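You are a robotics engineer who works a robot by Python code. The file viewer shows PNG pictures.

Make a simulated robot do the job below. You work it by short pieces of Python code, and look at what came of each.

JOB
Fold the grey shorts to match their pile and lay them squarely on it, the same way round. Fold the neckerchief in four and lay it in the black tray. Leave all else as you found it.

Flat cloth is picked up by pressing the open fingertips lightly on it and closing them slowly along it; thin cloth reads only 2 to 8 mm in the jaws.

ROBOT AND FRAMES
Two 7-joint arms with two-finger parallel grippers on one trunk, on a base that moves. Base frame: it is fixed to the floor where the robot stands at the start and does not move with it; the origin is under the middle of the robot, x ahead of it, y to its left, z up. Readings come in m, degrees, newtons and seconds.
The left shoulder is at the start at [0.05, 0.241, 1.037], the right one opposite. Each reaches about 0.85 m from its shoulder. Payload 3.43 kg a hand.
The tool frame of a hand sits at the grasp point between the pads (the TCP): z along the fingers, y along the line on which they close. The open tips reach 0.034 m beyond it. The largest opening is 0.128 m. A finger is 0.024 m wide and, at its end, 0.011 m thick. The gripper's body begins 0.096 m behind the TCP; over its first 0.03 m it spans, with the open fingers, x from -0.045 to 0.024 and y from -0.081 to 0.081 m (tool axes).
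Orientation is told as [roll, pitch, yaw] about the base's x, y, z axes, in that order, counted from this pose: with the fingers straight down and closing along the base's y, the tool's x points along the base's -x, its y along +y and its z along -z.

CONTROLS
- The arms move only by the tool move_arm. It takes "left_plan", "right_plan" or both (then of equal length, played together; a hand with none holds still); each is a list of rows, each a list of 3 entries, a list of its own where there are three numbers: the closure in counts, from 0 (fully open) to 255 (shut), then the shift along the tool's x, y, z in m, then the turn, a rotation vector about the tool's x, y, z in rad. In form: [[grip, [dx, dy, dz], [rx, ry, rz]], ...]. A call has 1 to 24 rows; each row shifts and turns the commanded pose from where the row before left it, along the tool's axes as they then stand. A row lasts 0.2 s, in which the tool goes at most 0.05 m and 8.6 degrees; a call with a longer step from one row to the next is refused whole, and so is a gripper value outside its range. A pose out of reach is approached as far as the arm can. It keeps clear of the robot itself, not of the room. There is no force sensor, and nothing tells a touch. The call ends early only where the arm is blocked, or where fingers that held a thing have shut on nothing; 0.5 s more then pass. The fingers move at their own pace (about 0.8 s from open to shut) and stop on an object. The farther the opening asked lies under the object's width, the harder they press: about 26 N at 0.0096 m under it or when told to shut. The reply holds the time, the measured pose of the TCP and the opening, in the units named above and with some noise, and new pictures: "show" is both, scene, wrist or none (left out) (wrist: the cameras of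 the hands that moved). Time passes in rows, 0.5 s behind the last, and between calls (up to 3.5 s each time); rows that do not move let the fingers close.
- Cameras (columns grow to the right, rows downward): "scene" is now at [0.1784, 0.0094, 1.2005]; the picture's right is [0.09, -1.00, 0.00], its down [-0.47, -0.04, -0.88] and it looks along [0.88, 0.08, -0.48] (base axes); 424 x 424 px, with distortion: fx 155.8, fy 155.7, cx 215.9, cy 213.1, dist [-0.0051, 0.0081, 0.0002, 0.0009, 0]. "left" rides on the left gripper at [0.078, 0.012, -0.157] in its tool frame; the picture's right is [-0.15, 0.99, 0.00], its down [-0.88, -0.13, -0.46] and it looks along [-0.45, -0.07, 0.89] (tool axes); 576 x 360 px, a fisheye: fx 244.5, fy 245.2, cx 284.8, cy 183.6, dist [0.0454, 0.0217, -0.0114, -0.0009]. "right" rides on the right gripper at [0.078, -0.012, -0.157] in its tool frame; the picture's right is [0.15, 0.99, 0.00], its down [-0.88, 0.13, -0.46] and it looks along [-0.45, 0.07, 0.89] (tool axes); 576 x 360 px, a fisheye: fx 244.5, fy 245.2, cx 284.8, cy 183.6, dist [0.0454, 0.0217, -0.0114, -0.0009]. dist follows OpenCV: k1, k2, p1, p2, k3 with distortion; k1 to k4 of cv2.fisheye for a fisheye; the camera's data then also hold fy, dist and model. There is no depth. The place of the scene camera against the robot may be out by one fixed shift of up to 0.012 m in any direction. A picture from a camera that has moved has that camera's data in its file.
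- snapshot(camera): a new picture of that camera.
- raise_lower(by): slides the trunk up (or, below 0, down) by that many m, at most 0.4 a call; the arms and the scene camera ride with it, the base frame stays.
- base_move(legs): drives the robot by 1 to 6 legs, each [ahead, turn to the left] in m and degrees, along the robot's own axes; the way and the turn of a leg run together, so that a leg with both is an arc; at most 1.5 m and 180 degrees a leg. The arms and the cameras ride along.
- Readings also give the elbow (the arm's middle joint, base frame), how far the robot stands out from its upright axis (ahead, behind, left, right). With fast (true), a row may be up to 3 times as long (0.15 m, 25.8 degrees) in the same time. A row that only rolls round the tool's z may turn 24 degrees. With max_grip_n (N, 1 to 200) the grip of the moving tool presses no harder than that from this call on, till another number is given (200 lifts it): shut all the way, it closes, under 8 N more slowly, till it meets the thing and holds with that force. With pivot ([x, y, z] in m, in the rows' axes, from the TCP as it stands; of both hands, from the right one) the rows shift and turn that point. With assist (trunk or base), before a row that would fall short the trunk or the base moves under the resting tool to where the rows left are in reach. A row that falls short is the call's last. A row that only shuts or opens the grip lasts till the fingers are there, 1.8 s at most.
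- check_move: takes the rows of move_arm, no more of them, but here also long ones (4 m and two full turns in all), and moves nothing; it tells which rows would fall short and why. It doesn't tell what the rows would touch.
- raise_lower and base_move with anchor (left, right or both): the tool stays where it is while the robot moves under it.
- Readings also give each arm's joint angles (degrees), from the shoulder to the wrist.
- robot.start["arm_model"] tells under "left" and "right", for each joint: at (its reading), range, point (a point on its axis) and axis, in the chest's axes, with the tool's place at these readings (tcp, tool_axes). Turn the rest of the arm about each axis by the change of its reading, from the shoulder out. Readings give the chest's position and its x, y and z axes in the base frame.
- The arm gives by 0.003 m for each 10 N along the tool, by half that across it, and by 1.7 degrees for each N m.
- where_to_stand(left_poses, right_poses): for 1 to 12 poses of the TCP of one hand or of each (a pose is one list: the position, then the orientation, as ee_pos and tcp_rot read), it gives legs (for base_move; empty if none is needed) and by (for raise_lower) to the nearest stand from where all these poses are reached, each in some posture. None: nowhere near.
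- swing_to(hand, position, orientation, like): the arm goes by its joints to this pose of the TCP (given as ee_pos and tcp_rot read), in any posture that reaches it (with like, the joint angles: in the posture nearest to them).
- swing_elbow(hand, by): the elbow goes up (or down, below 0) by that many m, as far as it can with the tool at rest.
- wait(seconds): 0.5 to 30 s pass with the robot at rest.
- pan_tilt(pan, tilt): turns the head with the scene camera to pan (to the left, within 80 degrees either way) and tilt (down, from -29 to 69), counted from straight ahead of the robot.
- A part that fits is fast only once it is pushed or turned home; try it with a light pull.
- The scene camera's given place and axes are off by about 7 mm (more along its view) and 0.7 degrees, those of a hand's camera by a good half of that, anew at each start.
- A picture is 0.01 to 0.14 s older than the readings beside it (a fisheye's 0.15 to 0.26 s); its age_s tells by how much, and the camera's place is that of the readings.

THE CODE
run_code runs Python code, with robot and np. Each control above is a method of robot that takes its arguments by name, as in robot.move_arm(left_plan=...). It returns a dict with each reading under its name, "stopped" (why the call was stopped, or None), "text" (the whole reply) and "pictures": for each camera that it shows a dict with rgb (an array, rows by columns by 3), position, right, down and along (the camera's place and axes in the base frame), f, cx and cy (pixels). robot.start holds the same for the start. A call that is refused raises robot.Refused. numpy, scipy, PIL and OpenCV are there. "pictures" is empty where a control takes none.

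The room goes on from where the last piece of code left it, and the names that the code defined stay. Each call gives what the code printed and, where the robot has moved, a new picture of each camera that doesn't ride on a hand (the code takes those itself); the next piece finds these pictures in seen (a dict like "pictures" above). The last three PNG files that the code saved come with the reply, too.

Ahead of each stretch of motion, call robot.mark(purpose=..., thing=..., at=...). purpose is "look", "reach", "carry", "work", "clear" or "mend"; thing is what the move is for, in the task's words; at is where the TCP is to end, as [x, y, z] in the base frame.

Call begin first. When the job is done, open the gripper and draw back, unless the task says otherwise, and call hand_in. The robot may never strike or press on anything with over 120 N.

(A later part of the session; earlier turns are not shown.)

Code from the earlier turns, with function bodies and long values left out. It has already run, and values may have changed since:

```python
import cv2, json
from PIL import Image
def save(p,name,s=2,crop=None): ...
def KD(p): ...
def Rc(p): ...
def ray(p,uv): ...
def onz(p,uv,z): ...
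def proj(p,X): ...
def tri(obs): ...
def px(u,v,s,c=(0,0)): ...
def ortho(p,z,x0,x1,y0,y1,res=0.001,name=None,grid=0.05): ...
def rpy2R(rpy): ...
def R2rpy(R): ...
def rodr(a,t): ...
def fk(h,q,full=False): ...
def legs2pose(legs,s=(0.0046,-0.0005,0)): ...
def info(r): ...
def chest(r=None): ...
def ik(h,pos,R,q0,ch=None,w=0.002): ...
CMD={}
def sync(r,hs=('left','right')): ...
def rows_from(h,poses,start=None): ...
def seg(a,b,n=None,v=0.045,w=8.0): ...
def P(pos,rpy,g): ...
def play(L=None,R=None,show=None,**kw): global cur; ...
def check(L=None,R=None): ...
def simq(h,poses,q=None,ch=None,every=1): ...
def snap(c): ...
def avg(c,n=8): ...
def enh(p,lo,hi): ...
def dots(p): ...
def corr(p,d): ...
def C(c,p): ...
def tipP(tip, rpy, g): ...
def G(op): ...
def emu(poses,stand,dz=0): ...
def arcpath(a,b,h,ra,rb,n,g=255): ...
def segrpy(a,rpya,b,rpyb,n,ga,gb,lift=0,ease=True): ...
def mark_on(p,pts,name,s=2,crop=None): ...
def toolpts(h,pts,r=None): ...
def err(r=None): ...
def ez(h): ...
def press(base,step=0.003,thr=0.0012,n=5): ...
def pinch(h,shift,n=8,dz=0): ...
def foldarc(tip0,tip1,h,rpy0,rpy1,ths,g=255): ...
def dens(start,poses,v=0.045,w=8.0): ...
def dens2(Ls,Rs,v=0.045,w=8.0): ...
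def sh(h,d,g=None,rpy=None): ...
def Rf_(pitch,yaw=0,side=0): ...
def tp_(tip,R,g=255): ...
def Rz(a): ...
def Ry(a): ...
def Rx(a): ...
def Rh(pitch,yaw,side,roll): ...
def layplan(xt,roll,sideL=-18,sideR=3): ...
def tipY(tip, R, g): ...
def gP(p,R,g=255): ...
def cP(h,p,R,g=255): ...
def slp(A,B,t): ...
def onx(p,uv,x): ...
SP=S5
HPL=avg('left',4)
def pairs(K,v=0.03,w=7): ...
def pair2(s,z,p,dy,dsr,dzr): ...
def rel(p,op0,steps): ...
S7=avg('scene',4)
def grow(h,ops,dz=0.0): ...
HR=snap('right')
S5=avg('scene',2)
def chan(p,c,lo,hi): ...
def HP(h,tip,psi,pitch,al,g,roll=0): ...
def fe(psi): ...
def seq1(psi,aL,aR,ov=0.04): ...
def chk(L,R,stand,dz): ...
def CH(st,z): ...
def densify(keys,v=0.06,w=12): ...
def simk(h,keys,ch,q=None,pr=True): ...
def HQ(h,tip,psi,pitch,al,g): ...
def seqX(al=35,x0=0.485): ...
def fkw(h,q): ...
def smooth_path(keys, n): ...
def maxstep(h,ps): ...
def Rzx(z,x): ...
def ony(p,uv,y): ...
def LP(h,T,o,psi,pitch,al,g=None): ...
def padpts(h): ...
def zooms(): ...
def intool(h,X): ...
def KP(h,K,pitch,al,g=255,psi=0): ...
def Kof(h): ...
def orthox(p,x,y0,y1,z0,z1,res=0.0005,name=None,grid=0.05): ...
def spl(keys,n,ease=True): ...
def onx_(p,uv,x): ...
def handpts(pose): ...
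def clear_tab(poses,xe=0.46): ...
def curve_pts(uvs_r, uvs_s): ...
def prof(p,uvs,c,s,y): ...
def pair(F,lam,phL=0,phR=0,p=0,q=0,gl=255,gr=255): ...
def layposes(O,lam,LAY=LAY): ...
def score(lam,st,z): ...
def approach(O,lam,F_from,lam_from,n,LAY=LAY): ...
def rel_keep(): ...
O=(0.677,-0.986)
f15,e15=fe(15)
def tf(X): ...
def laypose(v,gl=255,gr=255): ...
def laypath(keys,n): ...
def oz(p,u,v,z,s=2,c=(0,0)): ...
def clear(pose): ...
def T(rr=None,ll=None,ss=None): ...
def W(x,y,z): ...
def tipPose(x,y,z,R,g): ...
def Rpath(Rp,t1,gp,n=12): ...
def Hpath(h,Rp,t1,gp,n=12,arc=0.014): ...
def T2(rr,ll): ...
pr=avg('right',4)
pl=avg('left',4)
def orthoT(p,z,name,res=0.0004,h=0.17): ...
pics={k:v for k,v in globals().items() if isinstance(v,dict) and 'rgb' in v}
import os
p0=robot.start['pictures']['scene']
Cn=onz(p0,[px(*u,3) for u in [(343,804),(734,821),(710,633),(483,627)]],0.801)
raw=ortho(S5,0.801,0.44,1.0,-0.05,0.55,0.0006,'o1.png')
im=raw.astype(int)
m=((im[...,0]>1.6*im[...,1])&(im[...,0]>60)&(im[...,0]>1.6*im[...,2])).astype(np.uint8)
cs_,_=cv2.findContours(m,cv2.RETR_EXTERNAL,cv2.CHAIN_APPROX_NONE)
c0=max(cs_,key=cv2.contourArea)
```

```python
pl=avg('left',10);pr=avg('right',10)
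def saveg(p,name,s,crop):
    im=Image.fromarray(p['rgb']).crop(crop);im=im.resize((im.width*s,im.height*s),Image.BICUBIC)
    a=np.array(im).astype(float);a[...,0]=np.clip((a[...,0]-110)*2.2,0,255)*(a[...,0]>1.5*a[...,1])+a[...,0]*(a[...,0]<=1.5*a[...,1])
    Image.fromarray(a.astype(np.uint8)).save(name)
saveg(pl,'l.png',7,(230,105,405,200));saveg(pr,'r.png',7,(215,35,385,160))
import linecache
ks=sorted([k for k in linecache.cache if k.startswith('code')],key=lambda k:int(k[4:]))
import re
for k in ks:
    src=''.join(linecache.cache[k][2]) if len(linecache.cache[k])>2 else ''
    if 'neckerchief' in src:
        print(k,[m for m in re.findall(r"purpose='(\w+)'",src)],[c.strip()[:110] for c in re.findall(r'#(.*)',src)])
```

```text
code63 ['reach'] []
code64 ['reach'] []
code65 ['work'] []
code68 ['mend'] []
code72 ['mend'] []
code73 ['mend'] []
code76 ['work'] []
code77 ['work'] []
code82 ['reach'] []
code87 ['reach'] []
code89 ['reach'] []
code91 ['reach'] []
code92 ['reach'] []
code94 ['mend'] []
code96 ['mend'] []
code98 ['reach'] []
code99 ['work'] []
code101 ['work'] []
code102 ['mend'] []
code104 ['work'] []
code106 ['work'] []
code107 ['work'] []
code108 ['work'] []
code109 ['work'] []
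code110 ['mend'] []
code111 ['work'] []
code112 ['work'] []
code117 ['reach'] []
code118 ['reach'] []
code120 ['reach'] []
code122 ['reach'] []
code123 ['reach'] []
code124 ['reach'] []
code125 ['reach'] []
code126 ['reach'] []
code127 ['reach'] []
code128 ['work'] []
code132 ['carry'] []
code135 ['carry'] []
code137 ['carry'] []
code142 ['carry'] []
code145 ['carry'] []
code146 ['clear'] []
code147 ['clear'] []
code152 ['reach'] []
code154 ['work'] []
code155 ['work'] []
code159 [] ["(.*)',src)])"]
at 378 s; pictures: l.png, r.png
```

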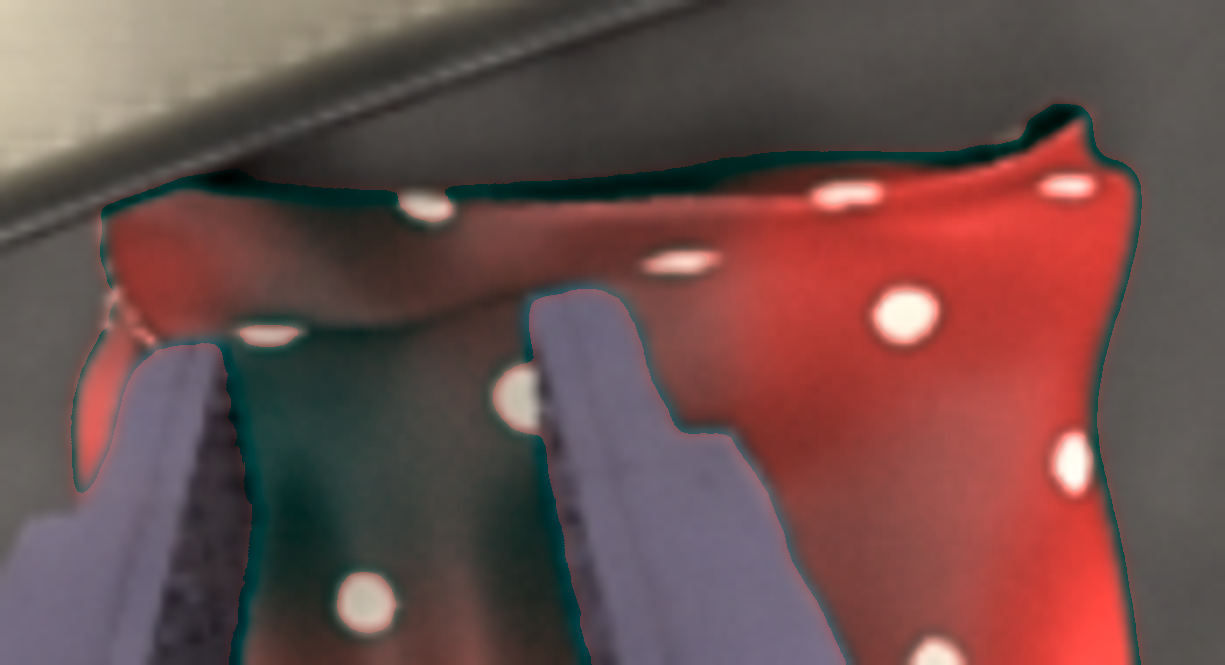

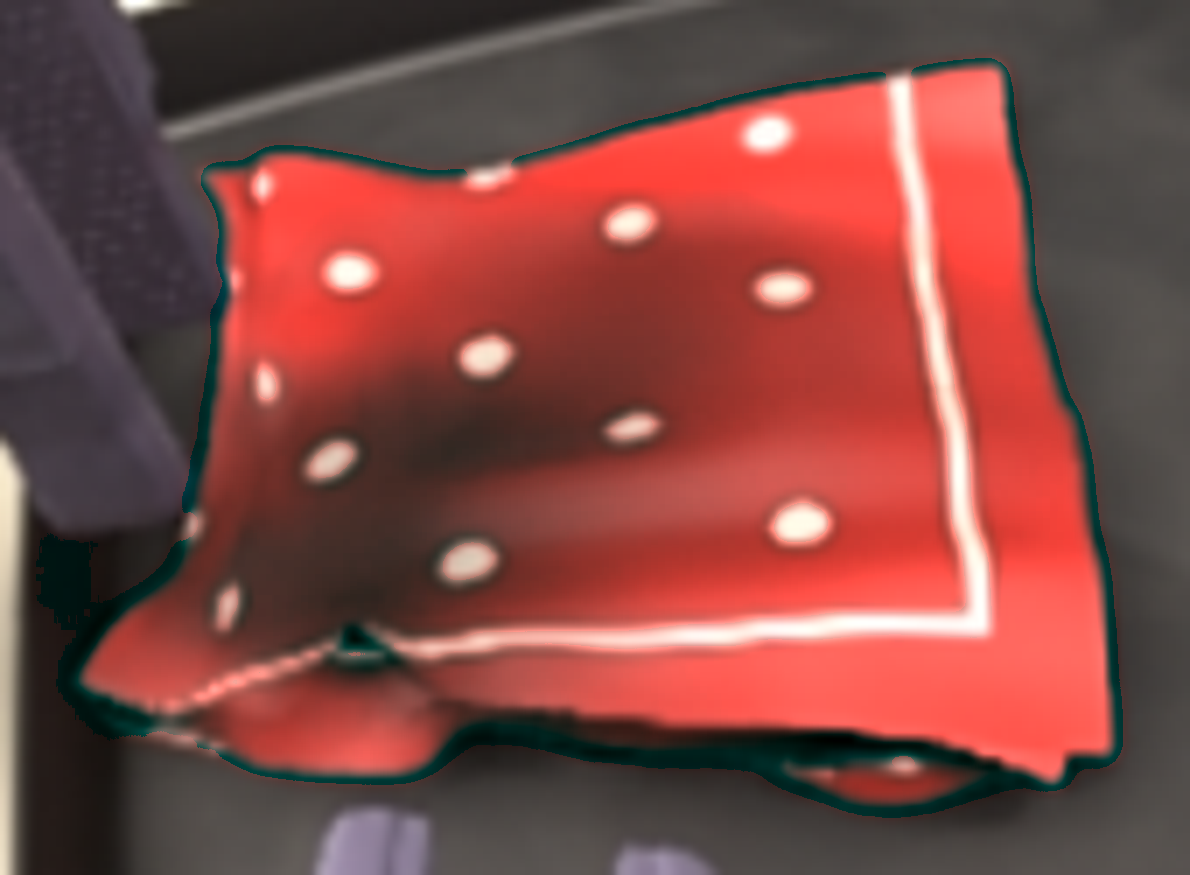

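```python
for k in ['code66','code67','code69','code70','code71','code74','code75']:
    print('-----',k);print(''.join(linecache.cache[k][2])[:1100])
ortho(C('scene',S7),0.801,0.44,1.0,-0.05,0.55,0.0006,'o1.png');save(HR,'a.png',2)
```

```text
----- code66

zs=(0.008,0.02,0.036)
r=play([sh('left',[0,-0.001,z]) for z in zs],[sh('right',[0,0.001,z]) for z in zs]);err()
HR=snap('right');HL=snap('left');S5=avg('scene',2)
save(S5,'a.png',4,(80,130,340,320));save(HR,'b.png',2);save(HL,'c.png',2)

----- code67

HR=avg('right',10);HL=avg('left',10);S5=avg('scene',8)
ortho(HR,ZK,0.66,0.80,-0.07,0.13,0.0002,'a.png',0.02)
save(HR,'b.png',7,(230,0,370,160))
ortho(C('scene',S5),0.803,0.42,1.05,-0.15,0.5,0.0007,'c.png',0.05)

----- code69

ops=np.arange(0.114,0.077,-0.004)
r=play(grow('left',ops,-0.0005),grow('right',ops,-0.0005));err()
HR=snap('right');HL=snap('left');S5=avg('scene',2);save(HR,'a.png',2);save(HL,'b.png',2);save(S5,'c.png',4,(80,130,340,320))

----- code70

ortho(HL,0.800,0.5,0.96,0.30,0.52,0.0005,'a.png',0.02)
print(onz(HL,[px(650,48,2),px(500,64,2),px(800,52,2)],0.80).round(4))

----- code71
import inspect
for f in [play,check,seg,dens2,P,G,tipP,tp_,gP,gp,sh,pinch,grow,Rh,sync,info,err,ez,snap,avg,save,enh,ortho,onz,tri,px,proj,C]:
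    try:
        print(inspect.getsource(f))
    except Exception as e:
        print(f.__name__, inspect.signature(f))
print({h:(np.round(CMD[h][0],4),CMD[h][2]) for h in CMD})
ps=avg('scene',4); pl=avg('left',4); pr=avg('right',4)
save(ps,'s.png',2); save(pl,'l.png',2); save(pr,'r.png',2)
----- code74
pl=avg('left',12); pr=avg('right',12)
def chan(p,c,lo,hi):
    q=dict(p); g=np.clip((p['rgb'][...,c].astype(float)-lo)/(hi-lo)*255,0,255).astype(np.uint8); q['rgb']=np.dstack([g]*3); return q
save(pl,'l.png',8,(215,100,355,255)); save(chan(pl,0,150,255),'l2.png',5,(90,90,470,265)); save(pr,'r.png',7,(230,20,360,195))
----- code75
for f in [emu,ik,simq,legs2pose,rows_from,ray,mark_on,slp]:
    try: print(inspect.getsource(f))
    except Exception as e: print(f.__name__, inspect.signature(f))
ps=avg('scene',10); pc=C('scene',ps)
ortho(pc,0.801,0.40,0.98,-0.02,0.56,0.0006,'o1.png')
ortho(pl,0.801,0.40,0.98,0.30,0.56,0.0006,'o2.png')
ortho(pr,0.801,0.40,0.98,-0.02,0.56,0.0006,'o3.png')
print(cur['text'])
at 378 s; pictures: o1.png, a.png
```

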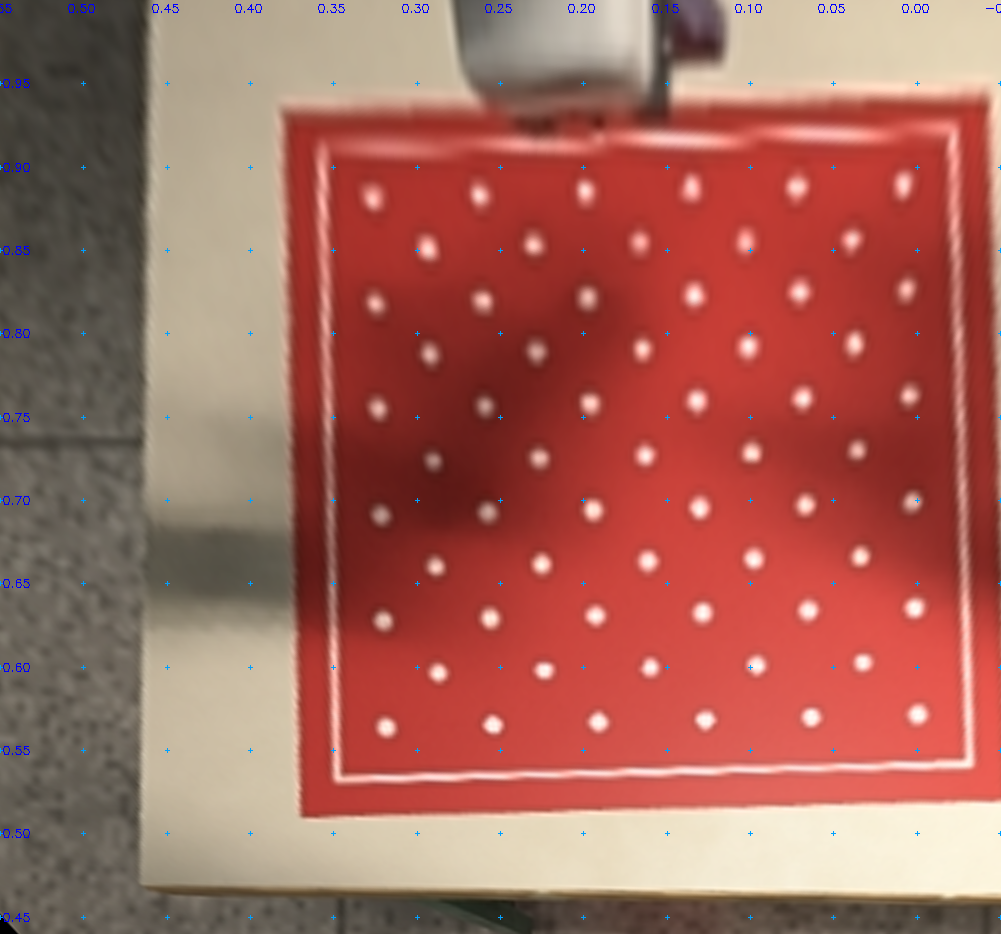

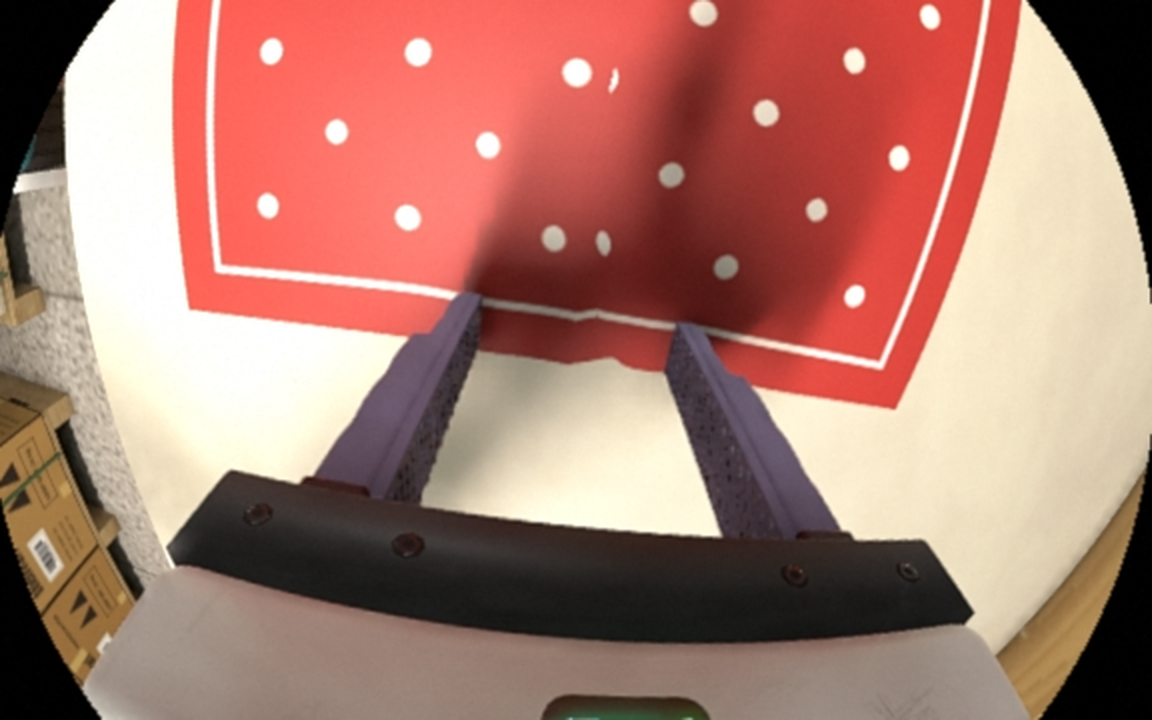

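```python
pL,RL_,gL_=CMD['left'];pR,RR_,gR_=CMD['right']
Le=[np.array([0.58,-0.68,1.02]),rpy2R([0,0,-105]),0]
Lm=[pL+np.array([-0.012,0.07,0.09]),rpy2R([0,0,-95]),G(0.085)]
Re=[np.array([0.46,-1.25,1.01]),RR_,0];Re[1]=Rz(-25)@RR_
Rm=[pR+np.array([-0.012,-0.12,0.07]),Rz(-12)@RR_,G(0.075)]
L=smooth_path([CMD['left'],Lm,Le],9);R=smooth_path([CMD['right'],Rm,Re],9)
print(maxstep('left',L),maxstep('right',R),[clear(x)[0] for x in L[:3]],[clear(x)[0] for x in R[:4]]);c=check(L,R)
if 'every row' in c['text']:
    robot.mark(purpose='clear',thing='neckerchief',at=[float(x) for x in L[-1][0]])
    r=play(L,R)
    ps=avg('scene',10);save(ps,'s.png',8,(90,130,240,300))
    pr=avg('right',4);save(pr,'r.png',2);pl=avg('left',4);save(pl,'l.png',2)
```

```text
(np.float64(0.0362), np.float64(2.5)) (np.float64(0.0382), np.float64(2.9)) [np.float64(0.038), np.float64(0.06), np.float64(0.08)] [np.float64(0.046), np.float64(0.065), np.float64(0.082), np.float64(0.099)]
right hand would fall short: row 6, 7, 8, 9 (row 6: joint 4 at its end (1 is at the shoulder); short by 0.011 m and 1.0 degrees; the last pose is in reach with the trunk moved by -0.15 m; with assist the robot looks for a place from which the rows are in reach)
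at 378 s; pictures: scene
```

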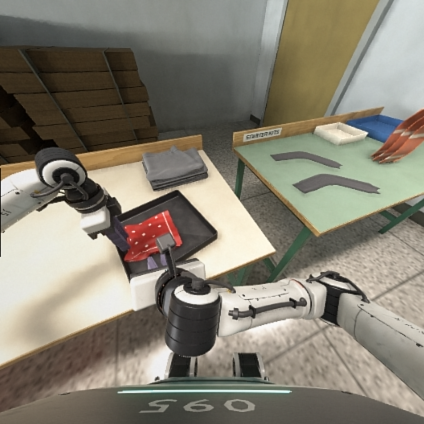

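```python
ok=False
for pe,rp in [([0.52,-1.26,1.0],[-15,35,165]),([0.55,-1.28,1.0],[-12,28,160]),([0.56,-1.30,0.98],[-10,25,160])]:
    Re=[np.array(pe),rpy2R(rp),0]
    Rm=[(pR+Re[0])/2+np.array([0,0.015,0.02]),seg(CMD['right'],Re,2)[0][1],G(0.075)]
    R=smooth_path([CMD['right'],Rm,Re],9);c=check(L,R)
    if 'every row' in c['text']: ok=True;break
print(maxstep('right',R),[clear(x)[0] for x in R[:5]])
if ok:
    robot.mark(purpose='clear',thing='neckerchief',at=[float(x) for x in L[-1][0]])
    r=play(L,R)
    ps=avg('scene',10);save(ps,'s.png',8,(90,130,240,300))
    pr=avg('right',4);save(pr,'r.png',2);pl=avg('left',4);save(pl,'l.png',2)
```

```text
every row is in reach
(np.float64(0.0377), np.float64(1.5)) [np.float64(0.045), np.float64(0.061), np.float64(0.075), np.float64(0.088), np.float64(0.1)]
stopped None | time 381.2 | left_ee_pos [0.5855, -0.6766, 1.0202] | left_tcp_rot [1.1, 0.0, -107.1] | left_opening 0.1281 | left_joint angles [60.5, 99.8, -45.8, 120.4, -78.6, 99.5, 118.6] | right_ee_pos [0.5195, -1.259, 0.9996] | right_tcp_rot [-15.3, 35.1, 164.8] | right_opening 0.1281 | right_joint angles [48.1, 36.7, -37.7, 129.6, 52.5, -96.1, -128.3] | robot x, y, heading [0.132, -0.9768, -22.1] | chest position [0.1331, -0.9782, 1.1666] |
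at 381 s; pictures: scene, s.png, r.png, l.png
```

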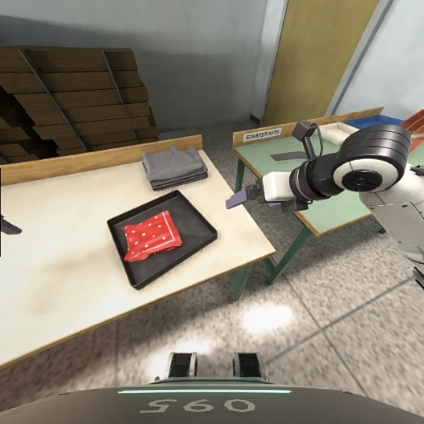

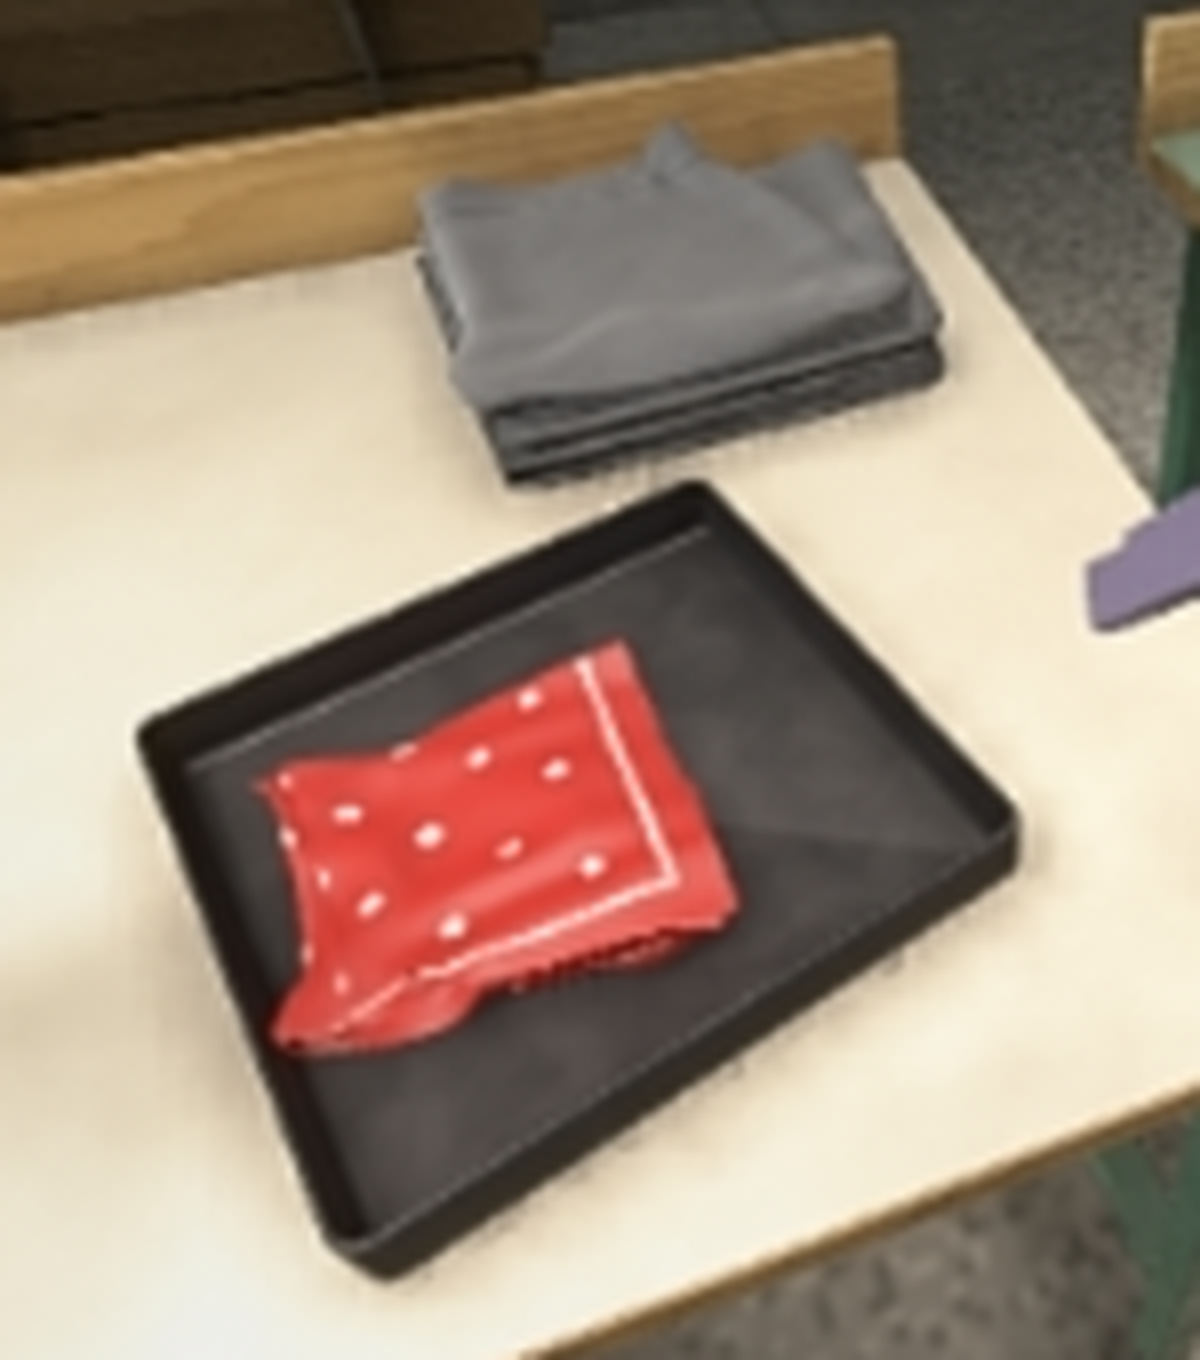

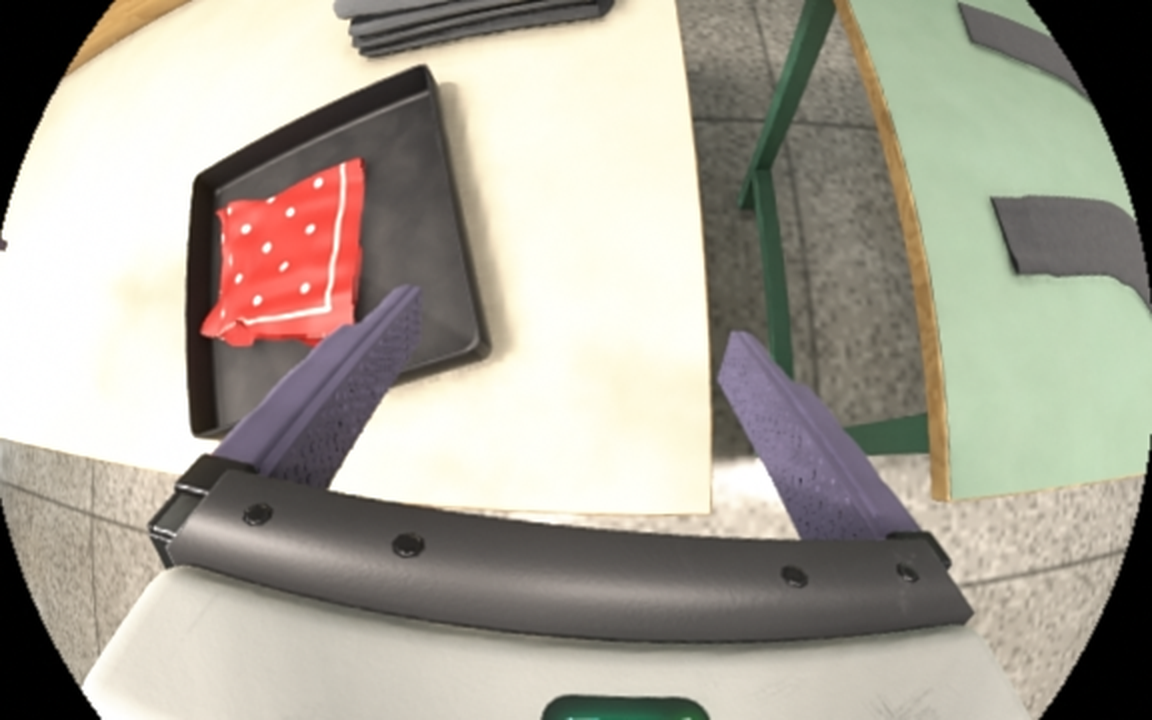

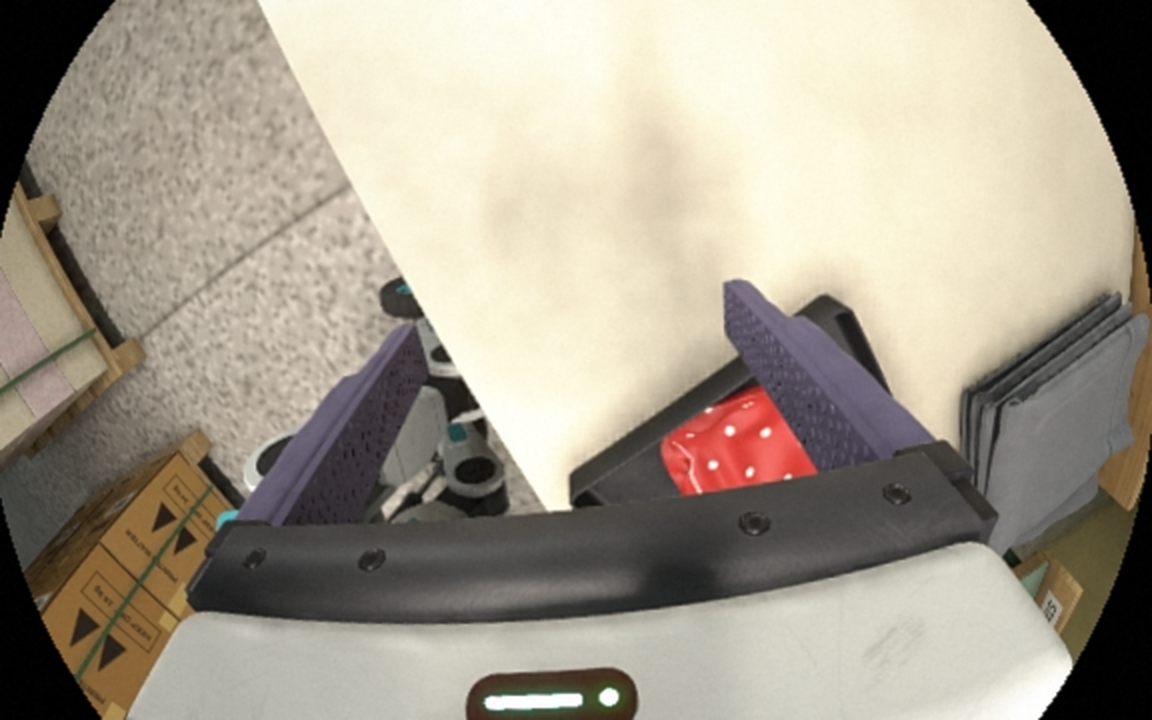

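```python
a=ortho(C('scene',SP),0.84,0.48,1.28,-1.38,-0.75,0.0012,'a.png');b=ortho(C('scene',ps),0.84,0.48,1.28,-1.38,-0.75,0.0012,'b.png')
Image.fromarray(np.hstack([np.array(Image.open('a.png')),np.array(Image.open('b.png'))])).save('o1.png')
ortho(HPL,0.84,0.85,1.28,-1.38,-0.88,0.0006,'o2.png')
save(avg('right',8),'r.png',8,(90,70,200,185))
```

```text
at 381 s; pictures: o1.png, o2.png, r.png
```

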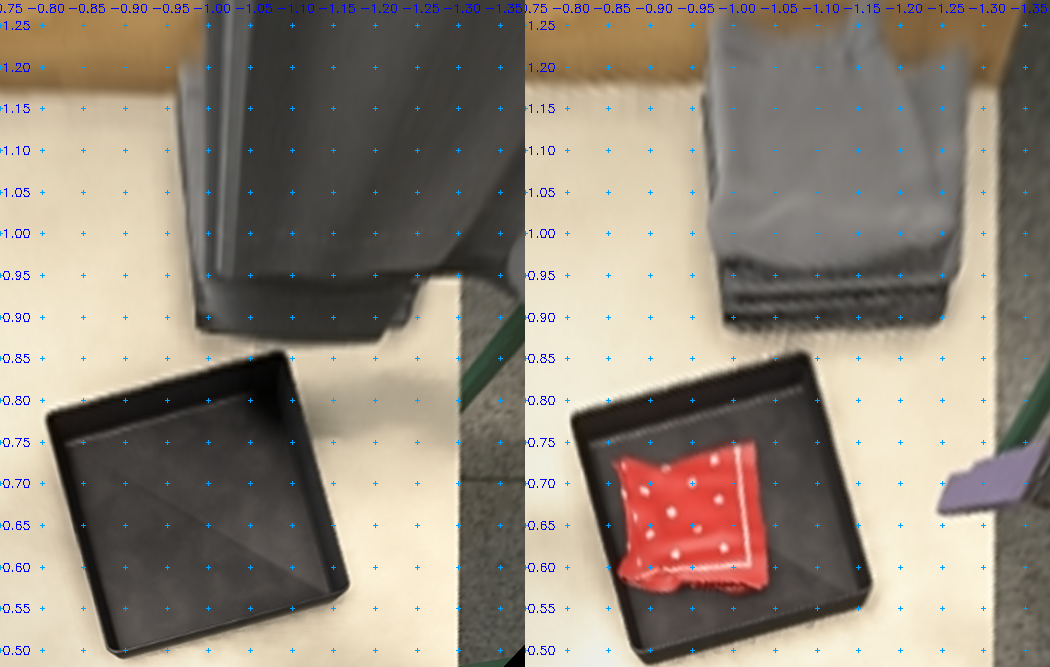

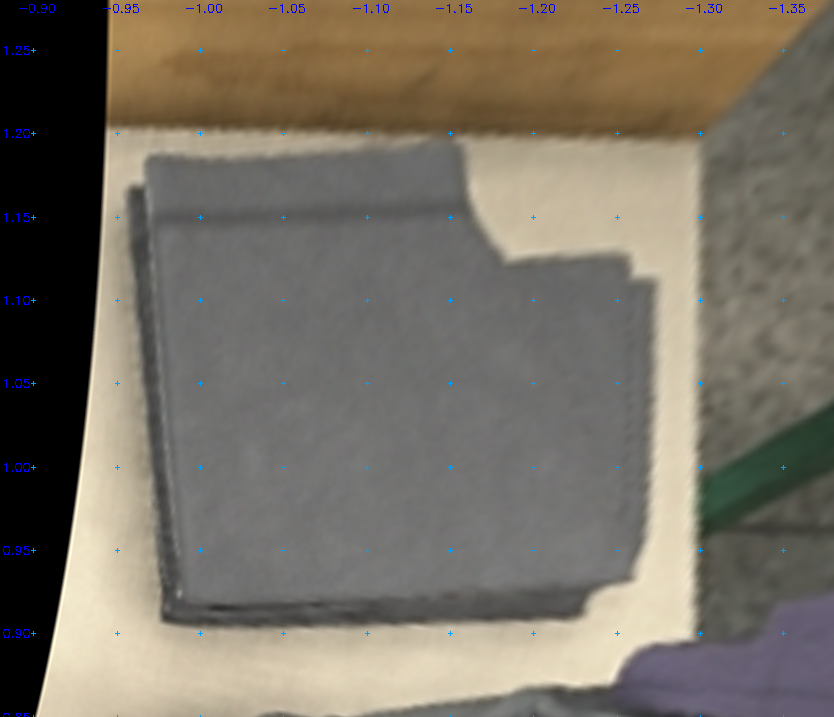

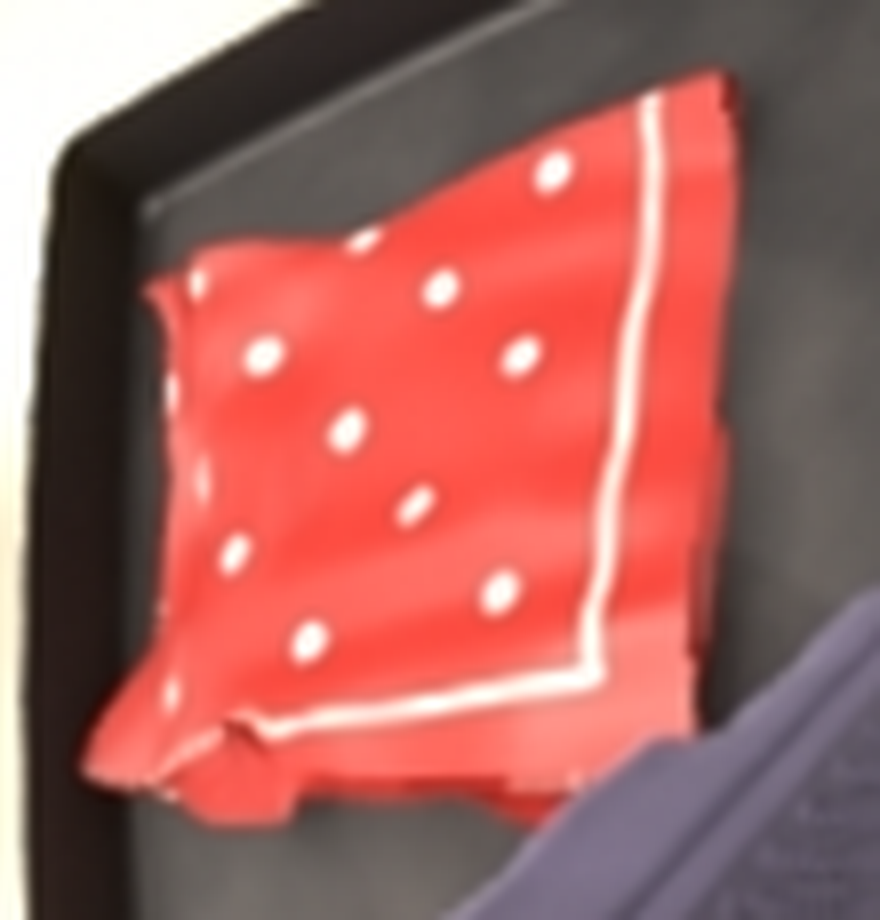

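Request:
hand_in()

```text
Handed in.
```

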